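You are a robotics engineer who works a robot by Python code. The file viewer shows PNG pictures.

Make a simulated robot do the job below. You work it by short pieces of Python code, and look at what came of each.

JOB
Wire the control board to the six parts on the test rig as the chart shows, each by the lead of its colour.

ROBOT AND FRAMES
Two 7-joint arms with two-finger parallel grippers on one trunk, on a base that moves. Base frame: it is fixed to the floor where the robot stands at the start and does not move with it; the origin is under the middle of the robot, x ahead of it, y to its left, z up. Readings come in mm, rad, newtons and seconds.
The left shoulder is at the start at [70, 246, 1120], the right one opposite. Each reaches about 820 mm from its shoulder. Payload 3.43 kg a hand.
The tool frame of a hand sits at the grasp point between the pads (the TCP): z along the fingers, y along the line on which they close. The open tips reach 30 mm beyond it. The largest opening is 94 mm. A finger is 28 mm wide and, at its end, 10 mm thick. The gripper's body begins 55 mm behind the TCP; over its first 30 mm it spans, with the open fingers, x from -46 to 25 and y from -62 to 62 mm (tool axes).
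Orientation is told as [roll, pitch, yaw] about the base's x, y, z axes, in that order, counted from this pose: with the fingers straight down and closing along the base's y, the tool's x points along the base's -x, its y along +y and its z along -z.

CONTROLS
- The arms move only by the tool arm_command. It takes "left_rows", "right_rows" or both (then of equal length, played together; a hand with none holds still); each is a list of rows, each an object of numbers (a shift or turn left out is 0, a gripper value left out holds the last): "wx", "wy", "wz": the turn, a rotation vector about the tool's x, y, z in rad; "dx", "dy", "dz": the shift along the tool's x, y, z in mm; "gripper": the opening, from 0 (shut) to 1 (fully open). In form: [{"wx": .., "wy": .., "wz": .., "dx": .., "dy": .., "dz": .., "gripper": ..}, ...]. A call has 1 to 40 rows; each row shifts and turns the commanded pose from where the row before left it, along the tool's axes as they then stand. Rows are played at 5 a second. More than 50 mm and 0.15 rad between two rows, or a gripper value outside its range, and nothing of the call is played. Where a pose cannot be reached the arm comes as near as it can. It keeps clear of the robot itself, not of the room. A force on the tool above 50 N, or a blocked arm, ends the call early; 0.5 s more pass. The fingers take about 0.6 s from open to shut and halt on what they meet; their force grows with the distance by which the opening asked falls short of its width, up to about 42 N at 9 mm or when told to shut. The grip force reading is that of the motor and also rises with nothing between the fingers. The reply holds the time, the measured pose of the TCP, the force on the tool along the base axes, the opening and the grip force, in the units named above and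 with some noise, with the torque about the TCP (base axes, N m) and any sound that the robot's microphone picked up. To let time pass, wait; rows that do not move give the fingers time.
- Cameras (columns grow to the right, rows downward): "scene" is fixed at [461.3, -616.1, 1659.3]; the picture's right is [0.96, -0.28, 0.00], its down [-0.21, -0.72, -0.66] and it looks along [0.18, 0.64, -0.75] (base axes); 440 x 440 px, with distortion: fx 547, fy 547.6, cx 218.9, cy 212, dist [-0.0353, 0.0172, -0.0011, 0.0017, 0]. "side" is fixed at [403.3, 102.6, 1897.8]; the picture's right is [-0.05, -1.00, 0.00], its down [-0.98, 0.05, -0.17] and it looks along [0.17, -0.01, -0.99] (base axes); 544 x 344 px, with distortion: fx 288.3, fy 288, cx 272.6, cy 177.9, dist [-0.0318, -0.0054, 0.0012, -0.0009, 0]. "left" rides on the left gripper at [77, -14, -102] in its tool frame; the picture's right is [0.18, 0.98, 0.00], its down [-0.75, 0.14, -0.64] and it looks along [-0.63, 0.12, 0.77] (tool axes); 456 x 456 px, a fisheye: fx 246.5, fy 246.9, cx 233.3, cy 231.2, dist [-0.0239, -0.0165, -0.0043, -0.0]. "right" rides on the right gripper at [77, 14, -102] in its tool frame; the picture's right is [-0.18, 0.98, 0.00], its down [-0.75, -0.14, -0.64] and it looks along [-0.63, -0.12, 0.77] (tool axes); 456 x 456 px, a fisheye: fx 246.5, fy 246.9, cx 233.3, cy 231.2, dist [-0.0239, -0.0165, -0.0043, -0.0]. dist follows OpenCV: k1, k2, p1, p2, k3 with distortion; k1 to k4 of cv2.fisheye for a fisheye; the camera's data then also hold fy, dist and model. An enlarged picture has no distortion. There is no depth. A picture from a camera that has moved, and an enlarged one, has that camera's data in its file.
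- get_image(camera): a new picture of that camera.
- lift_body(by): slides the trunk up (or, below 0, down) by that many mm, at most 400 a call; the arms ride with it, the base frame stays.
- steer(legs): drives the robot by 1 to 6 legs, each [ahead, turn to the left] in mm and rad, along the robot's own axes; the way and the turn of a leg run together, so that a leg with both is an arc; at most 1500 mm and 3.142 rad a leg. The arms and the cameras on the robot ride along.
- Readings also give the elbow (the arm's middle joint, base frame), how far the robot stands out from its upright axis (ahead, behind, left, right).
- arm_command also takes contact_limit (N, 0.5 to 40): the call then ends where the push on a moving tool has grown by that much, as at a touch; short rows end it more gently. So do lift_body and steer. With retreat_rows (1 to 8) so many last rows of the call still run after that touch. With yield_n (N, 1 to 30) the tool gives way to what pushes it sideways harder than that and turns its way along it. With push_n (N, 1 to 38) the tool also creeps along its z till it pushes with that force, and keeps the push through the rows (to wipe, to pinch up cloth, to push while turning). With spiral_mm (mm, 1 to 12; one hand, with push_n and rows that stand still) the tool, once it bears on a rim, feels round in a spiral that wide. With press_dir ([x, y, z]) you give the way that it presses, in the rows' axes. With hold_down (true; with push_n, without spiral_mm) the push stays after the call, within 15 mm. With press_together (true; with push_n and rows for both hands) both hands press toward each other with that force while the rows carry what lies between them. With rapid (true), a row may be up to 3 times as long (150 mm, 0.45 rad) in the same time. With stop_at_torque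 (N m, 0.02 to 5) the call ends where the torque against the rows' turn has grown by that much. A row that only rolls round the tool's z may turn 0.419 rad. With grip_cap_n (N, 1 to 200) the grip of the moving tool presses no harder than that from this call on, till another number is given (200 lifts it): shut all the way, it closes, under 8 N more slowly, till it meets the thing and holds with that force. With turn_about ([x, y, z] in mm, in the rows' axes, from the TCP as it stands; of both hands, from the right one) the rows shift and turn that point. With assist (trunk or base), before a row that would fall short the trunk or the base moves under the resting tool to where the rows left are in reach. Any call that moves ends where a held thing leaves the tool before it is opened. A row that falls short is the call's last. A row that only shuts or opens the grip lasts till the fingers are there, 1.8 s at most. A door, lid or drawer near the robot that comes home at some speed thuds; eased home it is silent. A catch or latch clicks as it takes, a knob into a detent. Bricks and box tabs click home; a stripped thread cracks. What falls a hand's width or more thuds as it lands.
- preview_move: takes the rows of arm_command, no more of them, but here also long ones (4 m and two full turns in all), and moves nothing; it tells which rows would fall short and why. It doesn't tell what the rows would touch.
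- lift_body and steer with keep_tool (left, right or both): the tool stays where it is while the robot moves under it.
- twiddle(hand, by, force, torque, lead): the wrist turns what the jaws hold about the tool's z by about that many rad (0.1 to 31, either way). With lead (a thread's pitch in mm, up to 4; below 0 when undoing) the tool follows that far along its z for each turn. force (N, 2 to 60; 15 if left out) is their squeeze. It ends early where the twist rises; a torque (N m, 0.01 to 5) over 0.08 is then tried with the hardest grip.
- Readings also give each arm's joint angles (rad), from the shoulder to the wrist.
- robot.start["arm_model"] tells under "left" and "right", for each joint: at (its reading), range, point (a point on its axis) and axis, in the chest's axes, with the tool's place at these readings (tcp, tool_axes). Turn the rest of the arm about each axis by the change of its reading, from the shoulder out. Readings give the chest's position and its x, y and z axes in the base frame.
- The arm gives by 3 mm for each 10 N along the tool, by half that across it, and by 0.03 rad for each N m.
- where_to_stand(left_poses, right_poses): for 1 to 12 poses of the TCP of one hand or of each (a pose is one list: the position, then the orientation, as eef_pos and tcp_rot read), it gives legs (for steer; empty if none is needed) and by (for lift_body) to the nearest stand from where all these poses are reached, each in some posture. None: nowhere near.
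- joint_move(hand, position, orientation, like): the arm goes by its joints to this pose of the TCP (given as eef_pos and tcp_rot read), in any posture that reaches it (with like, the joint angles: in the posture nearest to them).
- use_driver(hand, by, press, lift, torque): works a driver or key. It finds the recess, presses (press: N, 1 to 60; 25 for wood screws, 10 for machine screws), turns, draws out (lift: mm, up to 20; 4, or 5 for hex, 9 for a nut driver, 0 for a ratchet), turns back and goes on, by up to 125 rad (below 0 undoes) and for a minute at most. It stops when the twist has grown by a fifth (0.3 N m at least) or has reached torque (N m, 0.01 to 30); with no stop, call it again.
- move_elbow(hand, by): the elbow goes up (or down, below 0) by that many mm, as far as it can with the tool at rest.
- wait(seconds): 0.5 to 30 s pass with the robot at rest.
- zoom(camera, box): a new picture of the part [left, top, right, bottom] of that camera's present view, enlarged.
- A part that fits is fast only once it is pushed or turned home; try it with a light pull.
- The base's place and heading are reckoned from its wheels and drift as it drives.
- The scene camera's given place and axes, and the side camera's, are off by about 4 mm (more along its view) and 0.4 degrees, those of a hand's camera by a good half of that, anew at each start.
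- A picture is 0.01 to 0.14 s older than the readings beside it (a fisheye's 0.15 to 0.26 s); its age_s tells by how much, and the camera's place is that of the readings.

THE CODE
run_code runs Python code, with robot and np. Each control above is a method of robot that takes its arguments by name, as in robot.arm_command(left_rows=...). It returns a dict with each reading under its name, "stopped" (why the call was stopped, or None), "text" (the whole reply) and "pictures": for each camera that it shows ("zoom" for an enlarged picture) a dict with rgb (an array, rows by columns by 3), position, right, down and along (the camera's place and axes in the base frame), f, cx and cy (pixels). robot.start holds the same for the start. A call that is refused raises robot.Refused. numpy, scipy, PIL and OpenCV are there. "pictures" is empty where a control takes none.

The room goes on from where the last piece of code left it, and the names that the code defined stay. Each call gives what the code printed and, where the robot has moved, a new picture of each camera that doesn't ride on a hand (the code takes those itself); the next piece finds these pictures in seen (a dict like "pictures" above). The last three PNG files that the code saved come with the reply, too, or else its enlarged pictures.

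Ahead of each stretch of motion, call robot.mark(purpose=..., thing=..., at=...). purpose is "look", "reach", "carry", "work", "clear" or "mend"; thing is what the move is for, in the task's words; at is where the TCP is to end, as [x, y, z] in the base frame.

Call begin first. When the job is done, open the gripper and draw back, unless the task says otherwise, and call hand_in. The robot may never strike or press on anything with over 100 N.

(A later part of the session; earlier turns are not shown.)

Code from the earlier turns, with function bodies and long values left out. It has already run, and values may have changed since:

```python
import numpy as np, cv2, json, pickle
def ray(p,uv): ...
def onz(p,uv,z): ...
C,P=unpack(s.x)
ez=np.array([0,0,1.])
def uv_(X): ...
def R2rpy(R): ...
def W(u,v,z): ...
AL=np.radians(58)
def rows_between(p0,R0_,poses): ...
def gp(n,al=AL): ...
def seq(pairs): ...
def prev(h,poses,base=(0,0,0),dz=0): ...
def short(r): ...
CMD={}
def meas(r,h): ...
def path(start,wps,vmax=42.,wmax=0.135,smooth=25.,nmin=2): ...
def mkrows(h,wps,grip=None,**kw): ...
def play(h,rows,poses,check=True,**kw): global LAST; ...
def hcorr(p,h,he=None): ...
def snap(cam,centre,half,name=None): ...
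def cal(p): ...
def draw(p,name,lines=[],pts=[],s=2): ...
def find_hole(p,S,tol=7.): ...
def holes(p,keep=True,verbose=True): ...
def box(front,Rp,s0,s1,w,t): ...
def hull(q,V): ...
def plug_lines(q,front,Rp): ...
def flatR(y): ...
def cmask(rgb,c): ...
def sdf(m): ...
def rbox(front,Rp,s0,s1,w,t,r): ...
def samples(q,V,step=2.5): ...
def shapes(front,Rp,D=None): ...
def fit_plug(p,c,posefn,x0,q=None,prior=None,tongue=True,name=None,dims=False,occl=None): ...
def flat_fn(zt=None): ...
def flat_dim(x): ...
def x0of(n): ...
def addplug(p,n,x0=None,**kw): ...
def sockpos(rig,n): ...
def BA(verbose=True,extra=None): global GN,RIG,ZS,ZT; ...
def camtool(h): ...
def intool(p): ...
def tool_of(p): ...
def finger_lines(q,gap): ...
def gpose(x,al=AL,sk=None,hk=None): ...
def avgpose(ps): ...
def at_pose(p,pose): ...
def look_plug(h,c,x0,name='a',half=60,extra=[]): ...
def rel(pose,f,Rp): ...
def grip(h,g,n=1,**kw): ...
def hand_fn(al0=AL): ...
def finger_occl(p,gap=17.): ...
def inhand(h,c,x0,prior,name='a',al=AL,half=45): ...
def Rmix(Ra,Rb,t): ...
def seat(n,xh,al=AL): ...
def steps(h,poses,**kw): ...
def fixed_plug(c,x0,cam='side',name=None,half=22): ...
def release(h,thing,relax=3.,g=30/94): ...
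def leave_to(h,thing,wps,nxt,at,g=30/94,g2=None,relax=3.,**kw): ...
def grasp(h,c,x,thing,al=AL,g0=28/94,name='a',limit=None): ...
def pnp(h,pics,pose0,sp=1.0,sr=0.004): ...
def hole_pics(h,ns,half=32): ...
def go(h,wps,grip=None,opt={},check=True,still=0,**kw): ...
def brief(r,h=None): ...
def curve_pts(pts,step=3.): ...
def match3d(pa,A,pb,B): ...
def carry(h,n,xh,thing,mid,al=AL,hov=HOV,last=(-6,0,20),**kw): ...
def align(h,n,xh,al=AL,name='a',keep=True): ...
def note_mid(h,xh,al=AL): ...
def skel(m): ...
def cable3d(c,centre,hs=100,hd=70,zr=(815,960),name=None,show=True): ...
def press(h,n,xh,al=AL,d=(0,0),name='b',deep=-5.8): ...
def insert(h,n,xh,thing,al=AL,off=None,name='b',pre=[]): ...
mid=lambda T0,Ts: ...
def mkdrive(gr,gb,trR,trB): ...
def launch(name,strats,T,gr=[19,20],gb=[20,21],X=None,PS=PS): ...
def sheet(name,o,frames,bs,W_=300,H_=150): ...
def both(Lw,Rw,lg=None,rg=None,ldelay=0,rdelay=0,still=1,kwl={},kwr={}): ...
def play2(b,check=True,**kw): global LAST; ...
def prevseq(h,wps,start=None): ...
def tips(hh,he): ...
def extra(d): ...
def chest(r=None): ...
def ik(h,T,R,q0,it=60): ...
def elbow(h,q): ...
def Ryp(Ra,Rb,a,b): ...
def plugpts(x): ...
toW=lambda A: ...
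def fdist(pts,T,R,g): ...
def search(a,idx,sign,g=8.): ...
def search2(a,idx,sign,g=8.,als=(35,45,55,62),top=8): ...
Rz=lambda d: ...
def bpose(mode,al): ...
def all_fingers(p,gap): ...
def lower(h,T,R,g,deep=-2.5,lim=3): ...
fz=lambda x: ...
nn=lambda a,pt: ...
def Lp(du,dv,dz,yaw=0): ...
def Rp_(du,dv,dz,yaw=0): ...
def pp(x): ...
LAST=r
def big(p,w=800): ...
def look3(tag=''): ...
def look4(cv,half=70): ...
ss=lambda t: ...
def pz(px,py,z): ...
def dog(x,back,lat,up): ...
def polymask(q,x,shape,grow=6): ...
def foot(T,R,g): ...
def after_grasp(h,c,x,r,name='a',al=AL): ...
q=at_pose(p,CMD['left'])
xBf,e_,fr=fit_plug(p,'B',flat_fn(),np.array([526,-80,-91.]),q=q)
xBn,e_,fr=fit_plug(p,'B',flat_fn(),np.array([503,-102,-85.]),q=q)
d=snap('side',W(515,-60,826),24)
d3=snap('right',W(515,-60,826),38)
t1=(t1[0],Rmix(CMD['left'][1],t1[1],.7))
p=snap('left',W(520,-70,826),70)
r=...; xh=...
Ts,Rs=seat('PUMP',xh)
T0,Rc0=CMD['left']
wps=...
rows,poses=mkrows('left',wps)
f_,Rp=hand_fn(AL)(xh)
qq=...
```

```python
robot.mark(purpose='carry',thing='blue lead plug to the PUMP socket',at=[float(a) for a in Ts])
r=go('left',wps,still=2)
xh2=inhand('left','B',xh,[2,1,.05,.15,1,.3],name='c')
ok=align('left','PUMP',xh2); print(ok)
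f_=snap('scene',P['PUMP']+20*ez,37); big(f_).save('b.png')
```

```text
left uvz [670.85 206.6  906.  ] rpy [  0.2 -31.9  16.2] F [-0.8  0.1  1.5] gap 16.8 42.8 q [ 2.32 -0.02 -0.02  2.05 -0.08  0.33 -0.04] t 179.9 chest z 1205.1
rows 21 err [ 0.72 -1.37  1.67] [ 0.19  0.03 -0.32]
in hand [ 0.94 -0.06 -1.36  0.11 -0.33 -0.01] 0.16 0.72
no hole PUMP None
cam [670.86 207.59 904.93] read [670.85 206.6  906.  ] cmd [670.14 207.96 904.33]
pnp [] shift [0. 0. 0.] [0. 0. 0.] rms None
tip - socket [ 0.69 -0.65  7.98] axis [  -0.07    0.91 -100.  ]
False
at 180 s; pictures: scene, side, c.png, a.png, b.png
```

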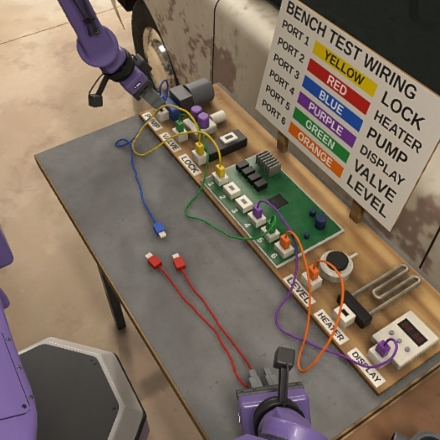

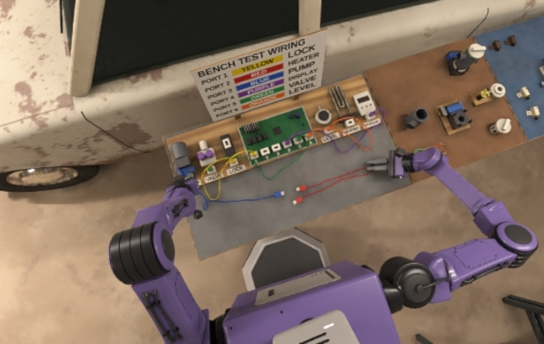

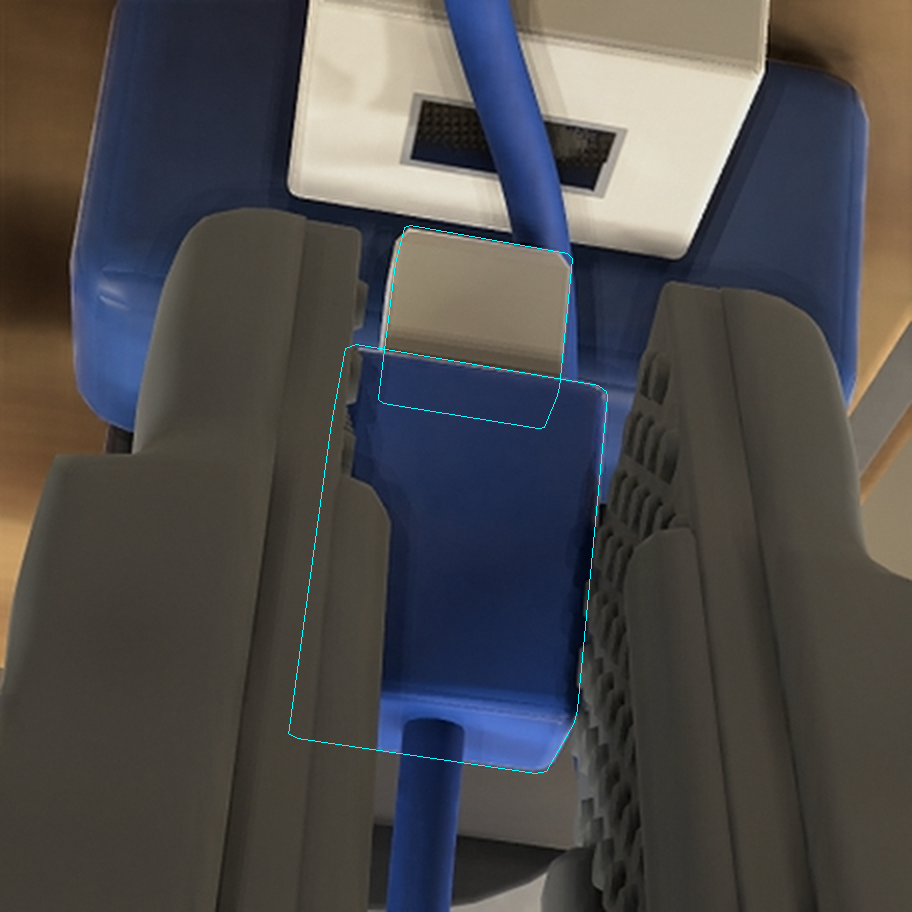

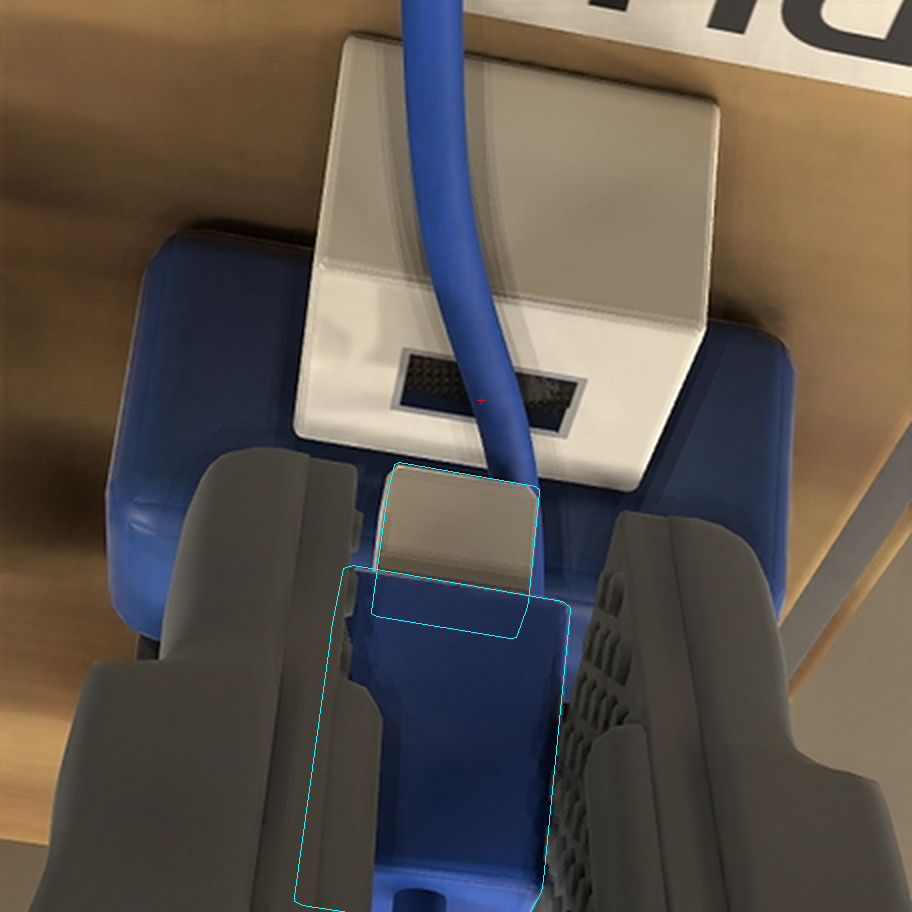

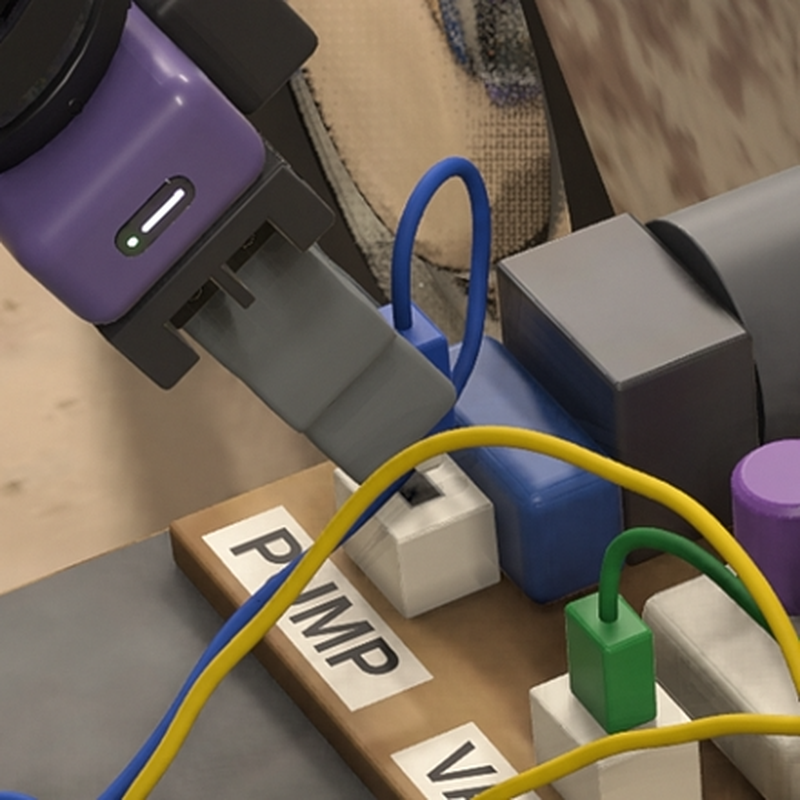

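```python
ps=snap('scene',P['PUMP']+20*ez,37); qs=cal(ps); ks=ps['rgb'].shape[1]/800
pl=snap('left',P['PUMP']+8*ez,50); ql=at_pose(pl,CMD['left']); kl=pl['rgb'].shape[1]/912
def dens(pts,n=300):
    pts=np.array(pts,float); s=np.r_[0,np.cumsum(np.linalg.norm(np.diff(pts,axis=0),axis=1))]; t=np.linspace(0,s[-1],n); return np.c_[np.interp(t,s,pts[:,0]),np.interp(t,s,pts[:,1])]
Ls=dens([(482,270),(472,350),(458,400),(435,445),(410,480),(350,535),(270,600),(210,660),(160,740),(110,800)])*ks
As=ray(qs,Ls)
for pt in [(432,5),(437,150),(455,260),(480,340),(503,410),(515,470),(525,520),(535,590)]:
    dl=ray(ql,np.array(pt)*kl); best=None
    n_=np.cross(As,dl); dist=((qs['position']-ql['position'])@n_.T)/np.linalg.norm(n_,axis=1)
    for i in np.nonzero(dist[:-1]*dist[1:]<=0)[0]:
        t=np.linalg.lstsq(np.c_[dl,-As[i]],qs['position']-ql['position'],rcond=None)[0]; print(pt,uv_(ql['position']+t[0]*dl).round(0),Ls[i]/ks)
print(uv_(P['PUMP']))
full=robot.get_image(camera='left')['pictures']['left']; big(full,912).save('a.png')
e=snap('scene',W(590,170,840),50); big(e).save('b.png')
d=snap('side',W(600,150,840),46); big(d,1000).save('c.png')
```

```text
(432, 5) [659. 199. 848.] [292.21 581.96]
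(437, 150) [670. 201. 851.] [330.34 550.97]
(455, 260) [679. 204. 852.] [362.62 523.44]
(480, 340) [688. 207. 853.] [388.96 499.29]
(503, 410) [695. 210. 853.] [412.88 475.96]
(515, 470) [700. 212. 856.] [427.17 455.97]
(525, 520) [704. 214. 858.] [439.03 437.11]
(535, 590) [709. 216. 862.] [452.25 411.26]
[693.81 207.85 853.97]
at 180 s; pictures: a.png, b.png, c.png
```

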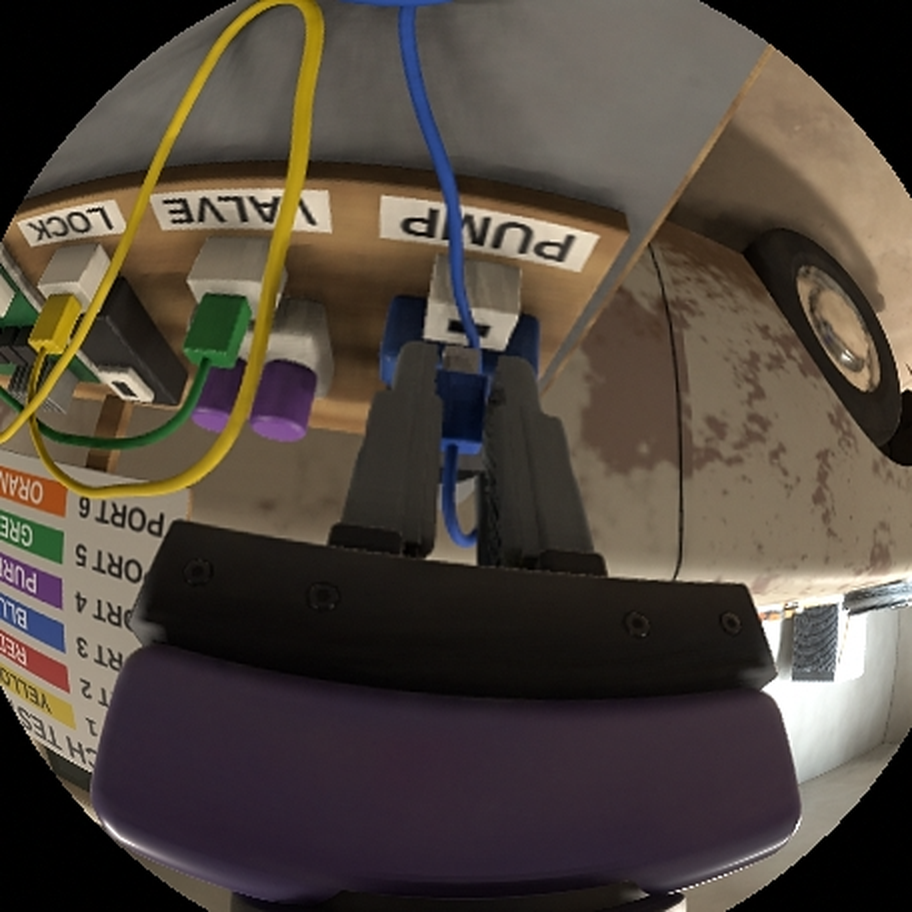

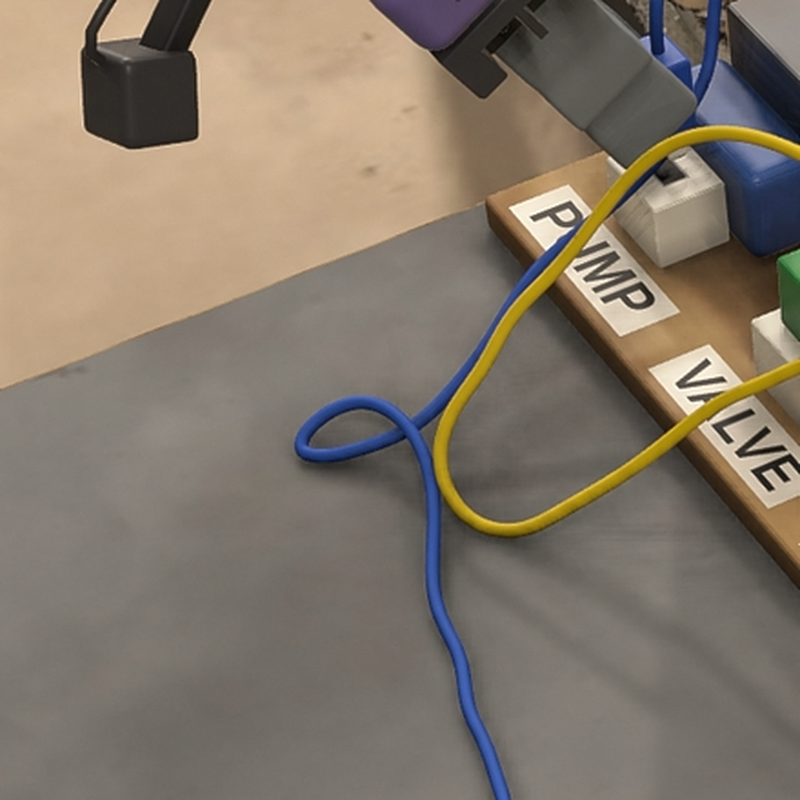

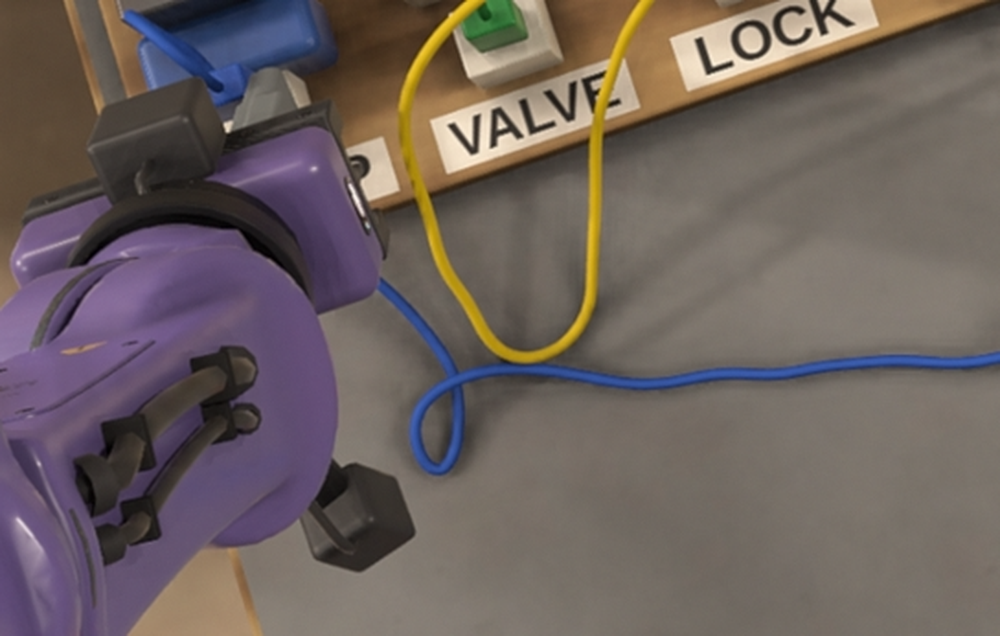

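```python
xh=xh2.copy(); xh[4]=0
Ts,Rs=seat('PUMP',xh)
robot.mark(purpose='mend',thing='blue cable off the PUMP socket',at=[float(a) for a in Ts+W(-2,42,13)])
r=steps('left',[(Ts+W(0,8,18),Rs),(Ts+W(-1,22,17.5),Rs),(Ts+W(-2,36,15.5),Rs),(Ts+W(-2,42,13),Rs)])
pl=snap('left',P['PUMP']+W(0,20,4),75); big(pl,912).save('a.png')
f_=snap('scene',P['PUMP']+20*ez+W(-20,15,0),40); big(f_).save('b.png')
```

```text
left uvz [666.75 250.1  898.5 ] rpy [  0.1 -31.7  16.7] F [-0.4  0.5  0.6] gap 16.8 42.2 q [ 2.31  0.12 -0.08  2.05 -0.18  0.35 -0.09] t 181.3 chest z 1205.7
at 181 s; pictures: scene, side, a.png, b.png
```

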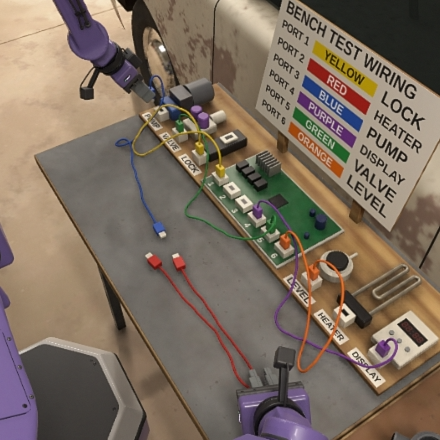

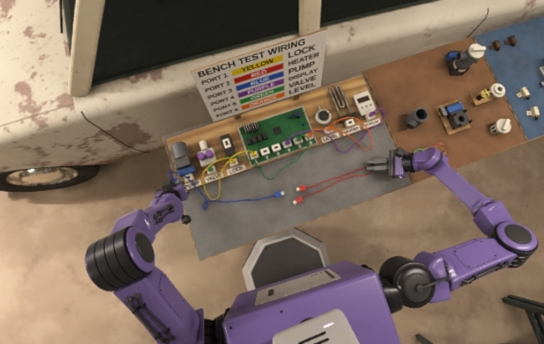

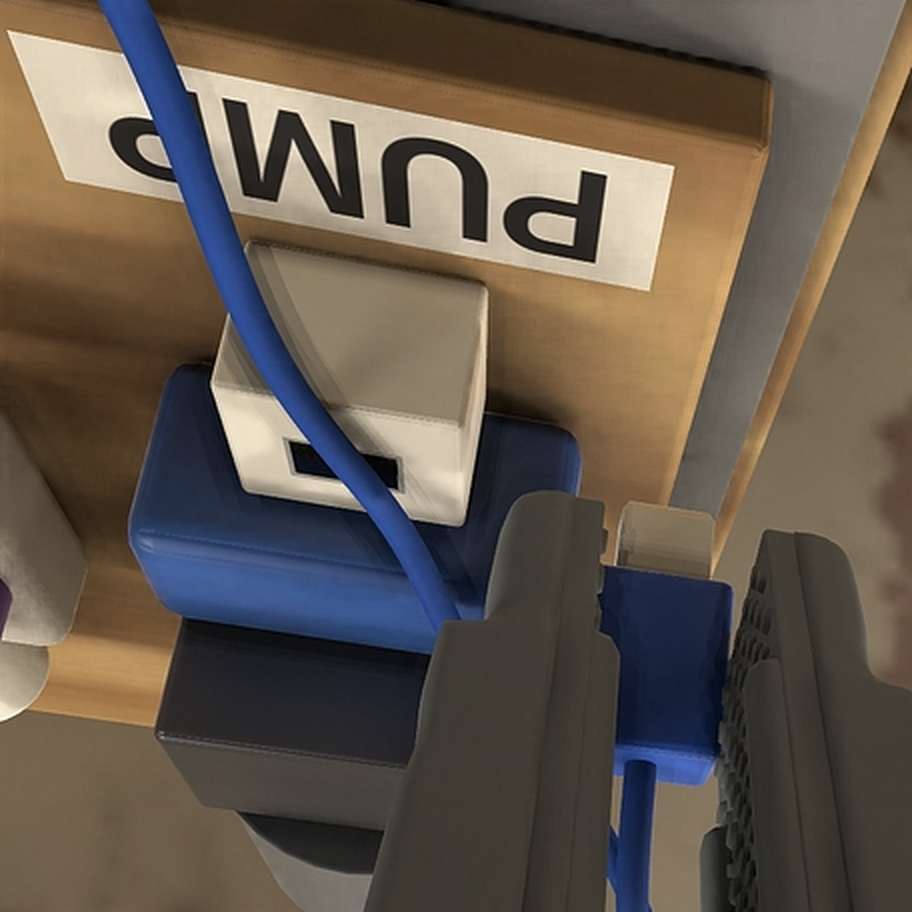

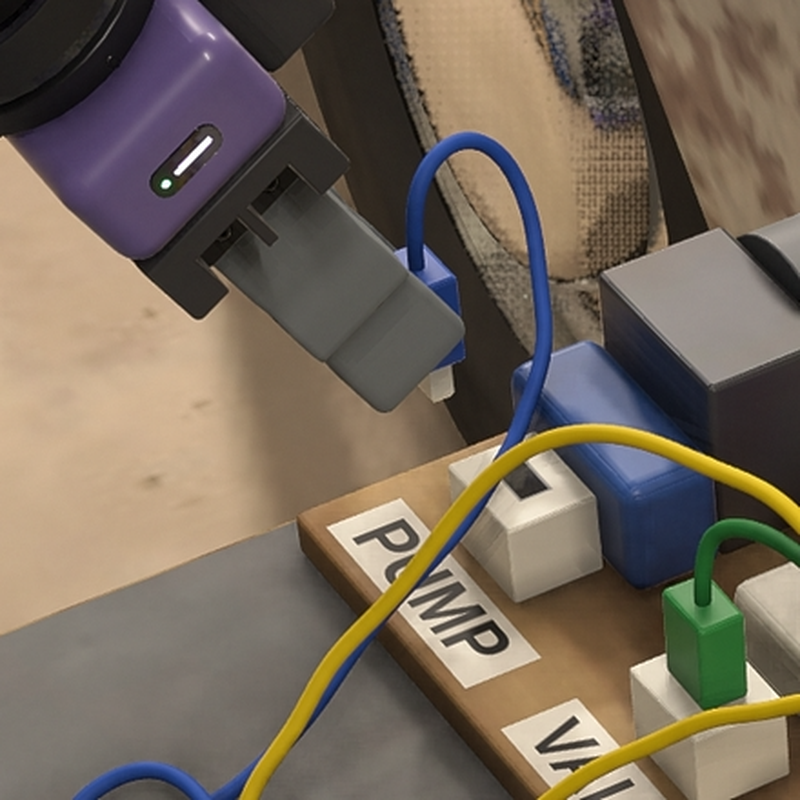

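```python
robot.mark(purpose='mend',thing='blue cable off the PUMP socket',at=[float(a) for a in Ts+W(-2,54,8)])
r=steps('left',[(Ts+W(-4,43,24),Rs),(Ts+W(-6,46,44),Rs),(Ts+W(-6,52,56),Rs),(Ts+W(-5,58,56),Rs)])
pl=snap('left',P['PUMP']+W(0,35,24),95); big(pl,912).save('a.png')
f_=snap('scene',P['PUMP']+30*ez+W(-30,20,0),48); big(f_).save('b.png')
```

```text
left uvz [665.69 265.76 941.5 ] rpy [  0.  -31.7  16.8] F [ 1.1 -0.4  0.6] gap 16.8 41.7 q [ 2.46  0.17 -0.11  2.11 -0.2   0.24 -0.08] t 182.6 chest z 1205.7
at 183 s; pictures: scene, side, a.png, b.png
```

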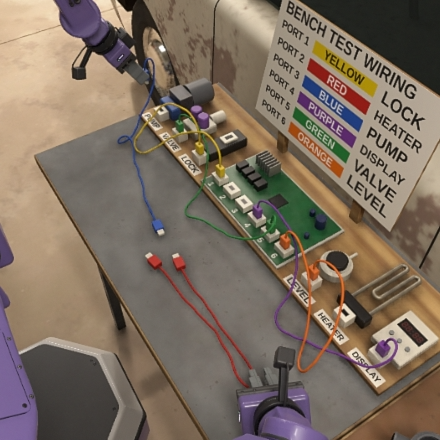

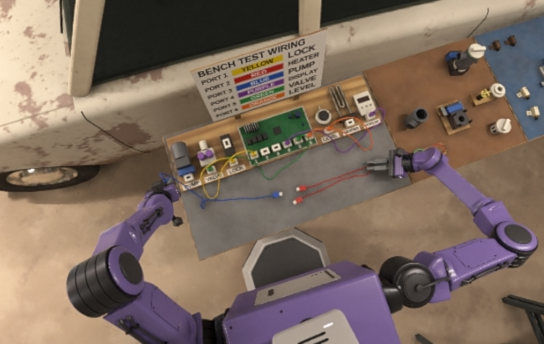

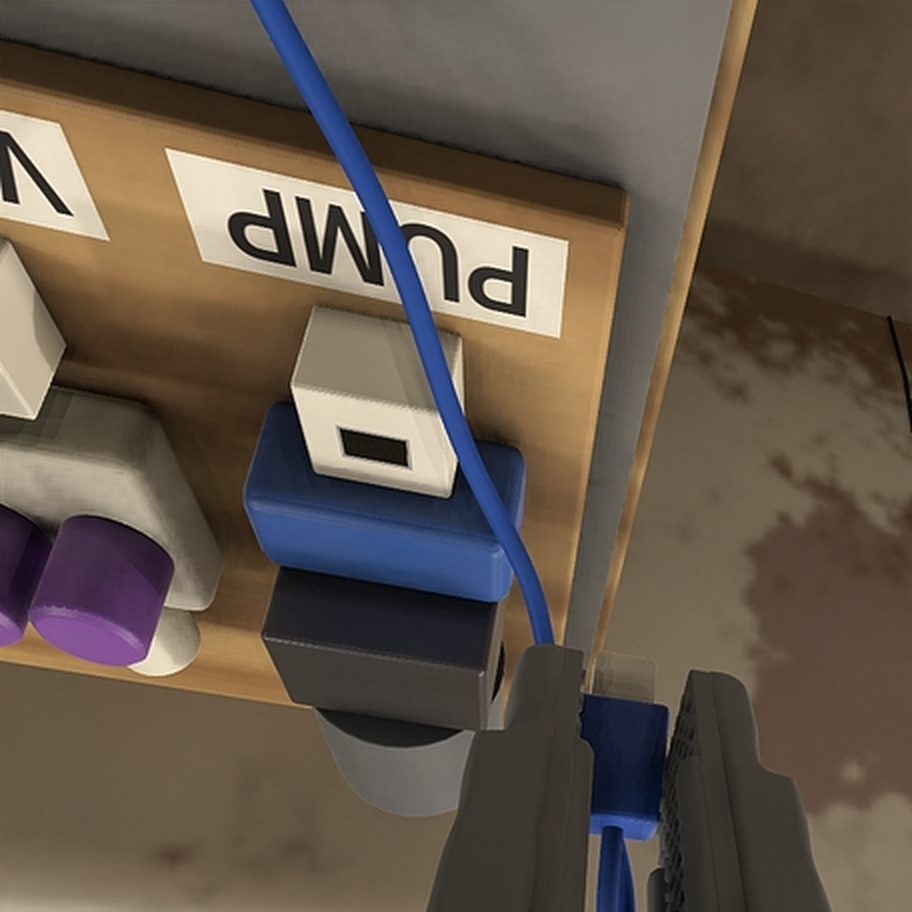

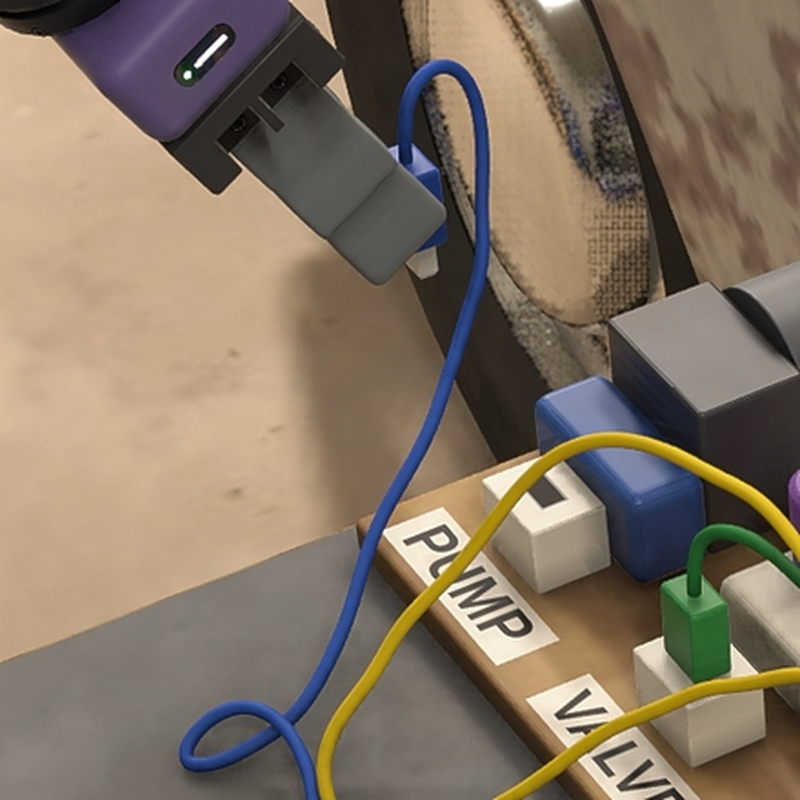

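```python
r=steps('left',[(Ts+W(-4,58,48),Rs),(Ts+W(-3,58,32),Rs),(Ts+W(-2,57,19),Rs),(Ts+W(-1,55,13.5),Rs)])
pl=snap('left',P['PUMP']+W(0,35,4),85); big(pl,912).save('a.png')
f_=snap('scene',P['PUMP']+10*ez+W(-30,20,0),44); big(f_).save('b.png')
d=snap('side',P['PUMP']+W(-20,20,0),30); big(d,1000).save('c.png')
```

```text
left uvz [668.85 263.04 899.2 ] rpy [  0.1 -31.7  16.6] F [ 0.6 -0.4  0.1] gap 16.8 41.8 q [ 2.31  0.16 -0.09  2.04 -0.21  0.34 -0.1 ] t 183.8 chest z 1205.7
at 184 s; pictures: scene, side, a.png, b.png, c.png
```

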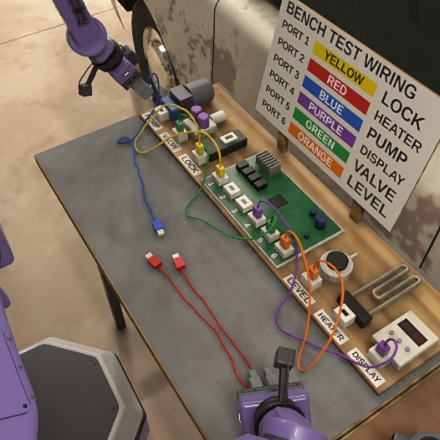

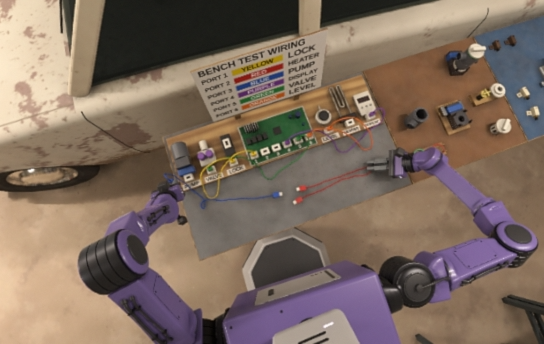

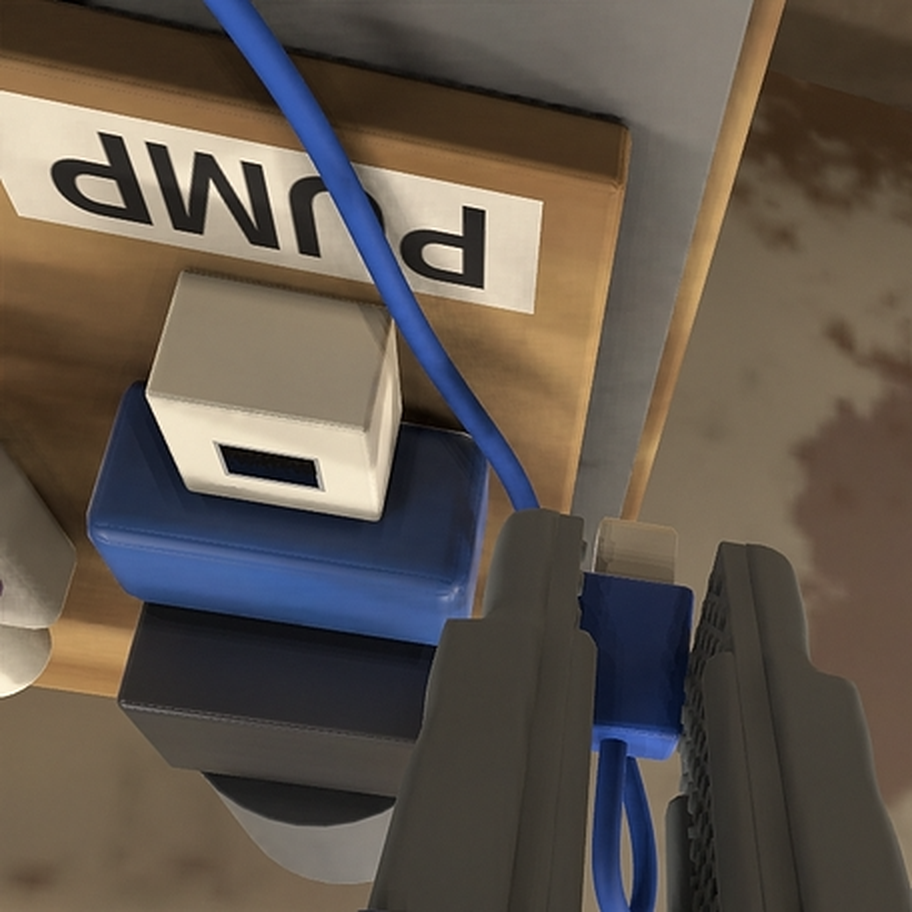

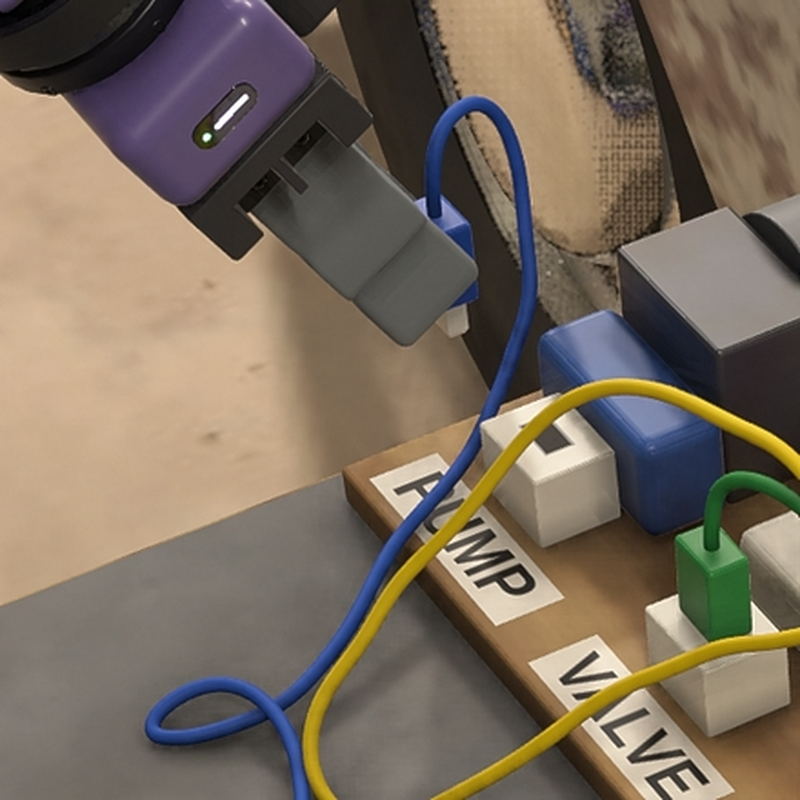

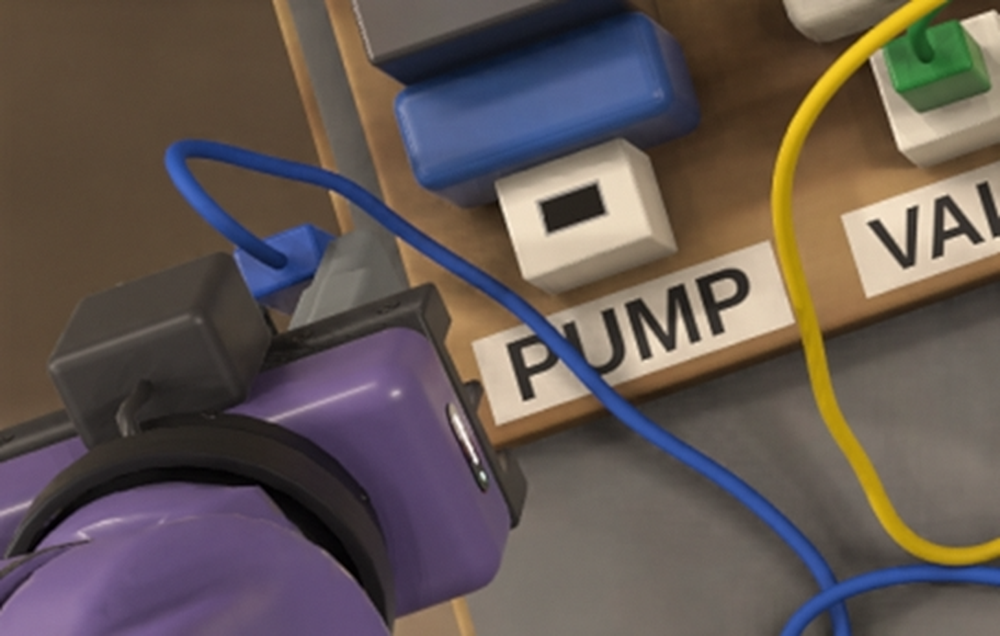

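```python
robot.mark(purpose='carry',thing='blue lead plug to the PUMP socket',at=[float(a) for a in Ts])
r=steps('left',[(Ts+W(-1,48,14),Rs),(Ts+W(-.5,34,15),Rs),(Ts+W(0,18,16),Rs),(Ts+W(0,5,16.5),Rs),(Ts+W(0,0,16.5),Rs),(Ts+W(0,0,16.5),Rs)])
ok=align('left','PUMP',xh); print(ok)
f_=snap('scene',P['PUMP']+10*ez+W(-20,10,0),40); big(f_).save('b.png')
pl=snap('left',P['PUMP']+W(0,10,4),85); big(pl,912).save('c.png')
```

```text
left uvz [668.6  207.79 903.6 ] rpy [  0.1 -31.7  16.6] F [ 0.9 -0.2  0.3] gap 16.8 41.8 q [ 2.32 -0.02 -0.02  2.05 -0.07  0.33 -0.04] t 185.4 chest z 1205.7
cam [669.57 207.62 902.71] read [668.6  207.79 903.6 ] cmd [670.14 207.82 902.97]
pnp ['PUMP'] shift [-0.01  0.12 -0.  ] [0.09 0.04 0.05] rms 0.01
tip - socket [-1.26  0.16  5.58] axis [  -0.44    0.23 -100.  ]
True
at 185 s; pictures: scene, side, a.png, b.png, c.png
```

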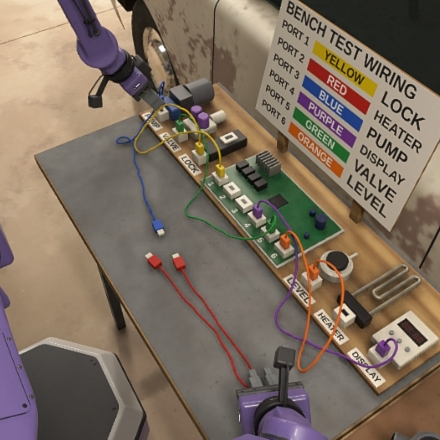

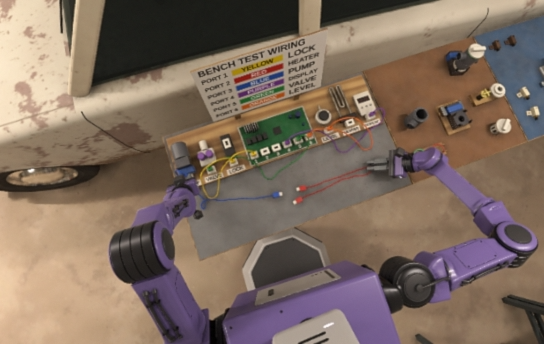

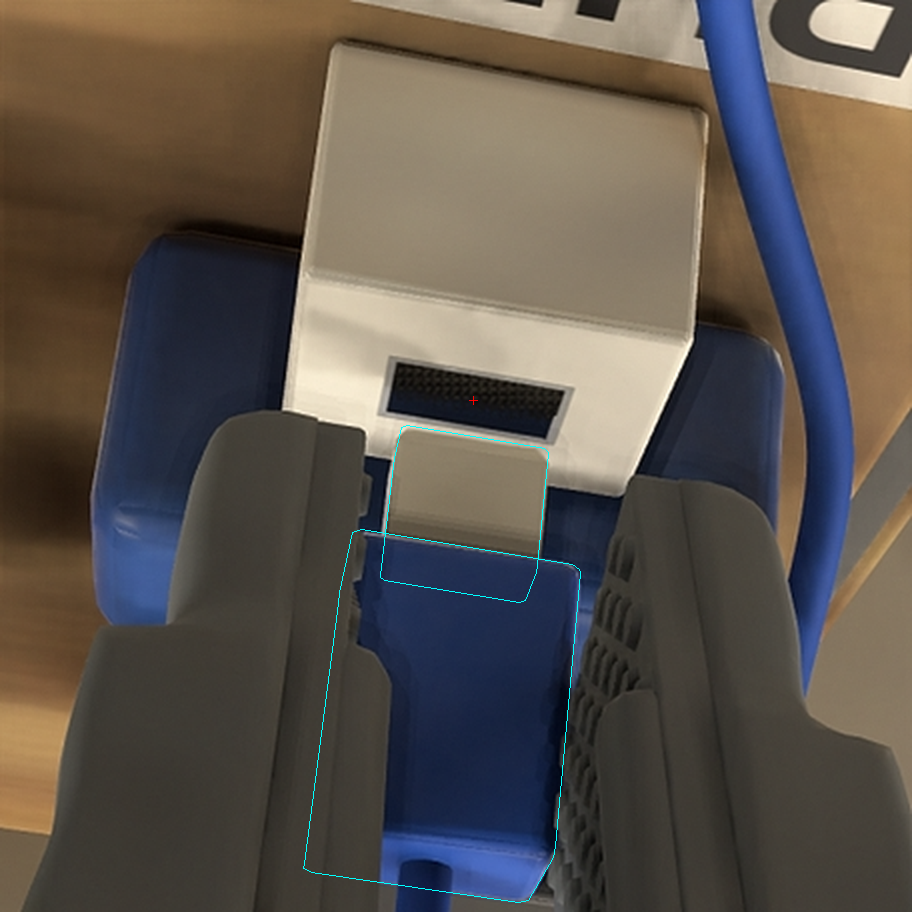

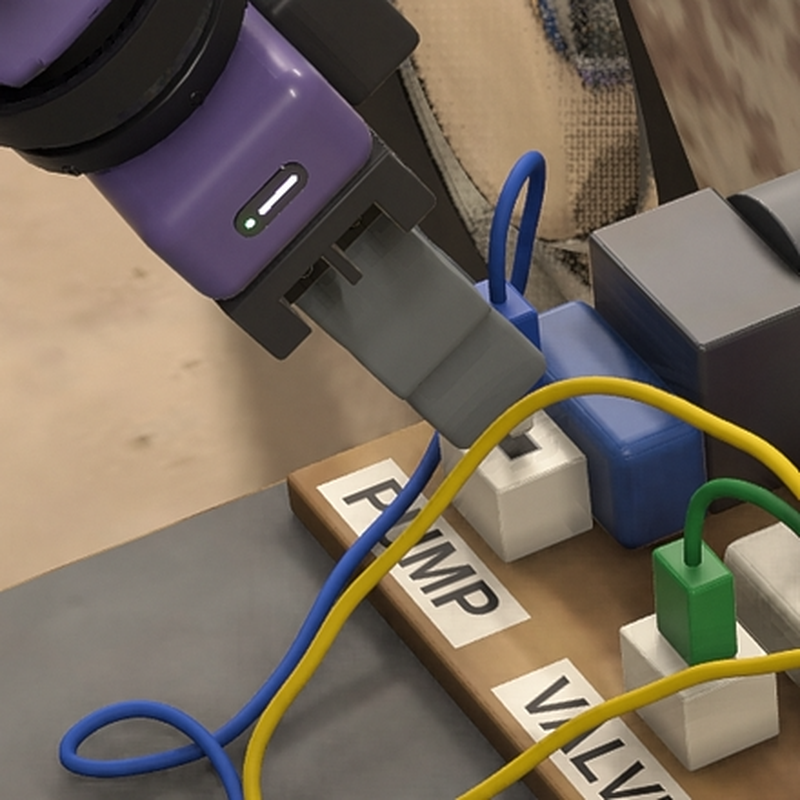

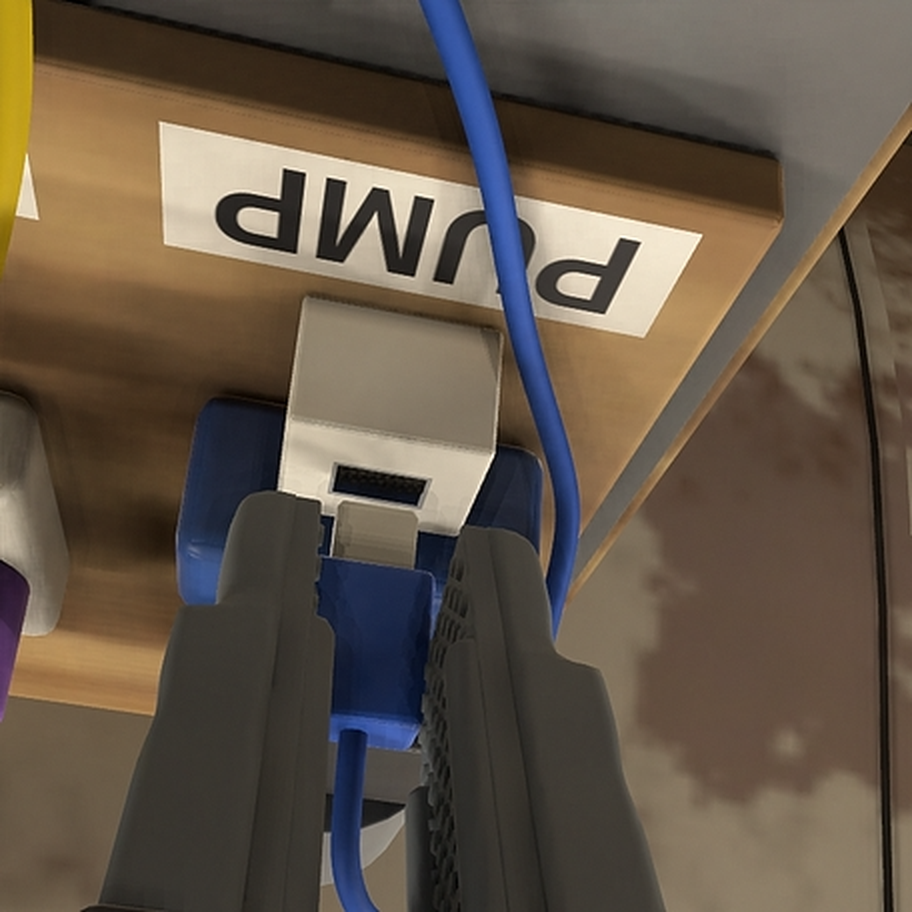

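```python
ok=insert('left','PUMP',xh,'blue lead plug into the PUMP socket',off=(0,0.2)); print(ok)
f_=snap('scene',P['PUMP']+10*ez+W(-20,10,0),40); big(f_).save('c.png')
```

```text
left uvz [670.38 207.47 897.7 ] rpy [ -0.2 -32.3  17. ] F [0.2 0.3 1. ] gap 16.8 42.7 q [ 2.3  -0.01 -0.02  2.04 -0.08  0.36 -0.05] t 187.1 chest z 1205.6
["stopped in row 5 (left hand): the force on the tool changed by as much as was asked; the commanded pose now lies on the row's line, as far along as the tool got"]
entered: above seat 11.2
False
at 187 s; pictures: scene, side, b.png, c.png
```

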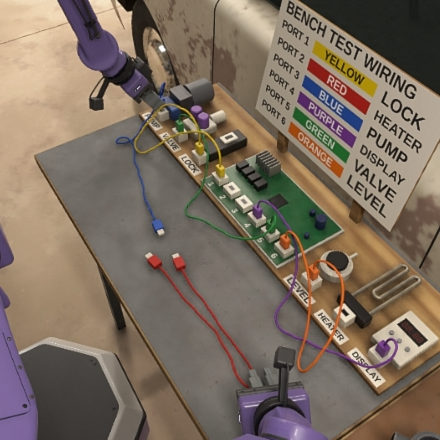

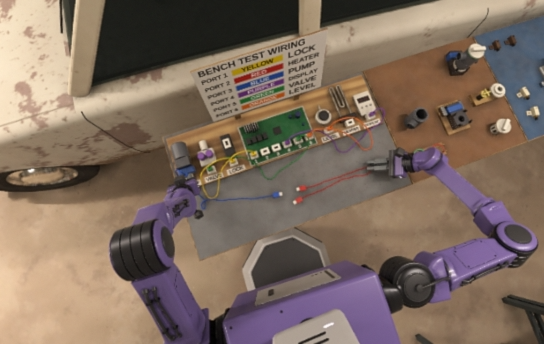

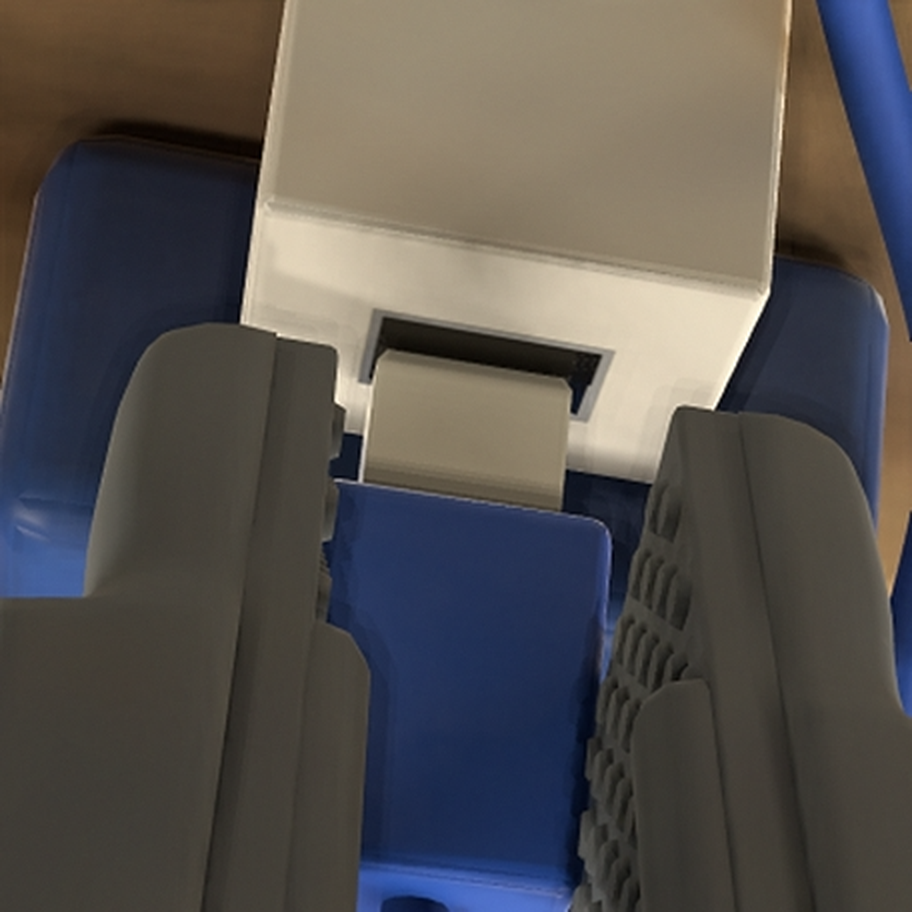

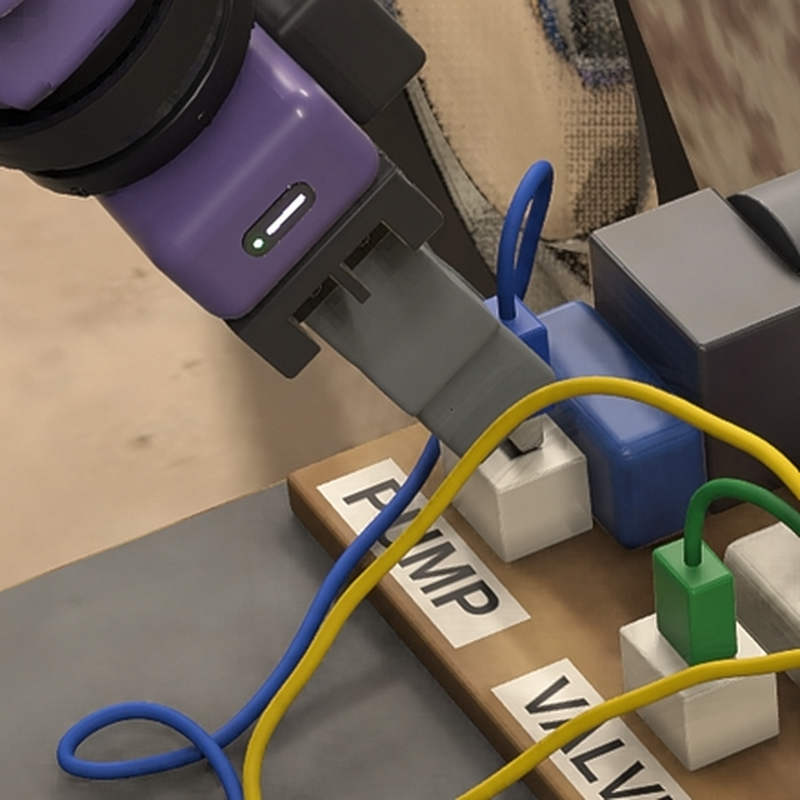

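```python
p=snap('left',P['PUMP']+8*ez,40); pose=avgpose([tool_of(p),meas(LAST,'left')]); q=at_pose(p,pose)
f_,Rp=hand_fn(AL)(xh)
print('cam',uv_(tool_of(p)[0]),'read',uv_(meas(LAST,'left')[0]),'Ts',uv_(Ts))
print('tip - socket',uv_(pose[0]+pose[1]@(f_+11*Rp[:,0])-P['PUMP']),'axis',uv_(pose[1]@Rp[:,0])*100)
k=p['rgb'].shape[1]/912
for nm,pt in dict(holeL=(375,311),holeR=(613,350),holeLb=(359,382),holeRb=(587,419),tipL=(386,350),tipR=(561,377)).items(): print(nm,uv_(onz(q,np.array(pt)*k,P['PUMP'][2])-P['PUMP']))
draw(p,'a',lines=[hull(intool(p),V) for V in shapes(f_,Rp)])
xh3=inhand('left','B',xh,[2,1,.05,.15,1,.3],name='c')
```

```text
cam [670.84 207.62 897.61] read [670.38 207.47 897.7 ] Ts [670.14 207.82 886.47]
tip - socket [ 0.73 -0.29  0.32] axis [   0.58   -0.23 -100.  ]
holeL [-4.39 -7.04  0.  ]
holeR [-4.67  7.44  0.  ]
holeLb [ 3.98 -7.06  0.  ]
holeRb [3.73 7.5  0.  ]
tipL [-0.28 -5.87  0.  ]
tipR [-0.66  5.    0.  ]
in hand [ 0.78 -0.09 -1.36  0.1  -0.08 -0.02] 0.16 0.67
at 187 s; pictures: a.png, c.png
```

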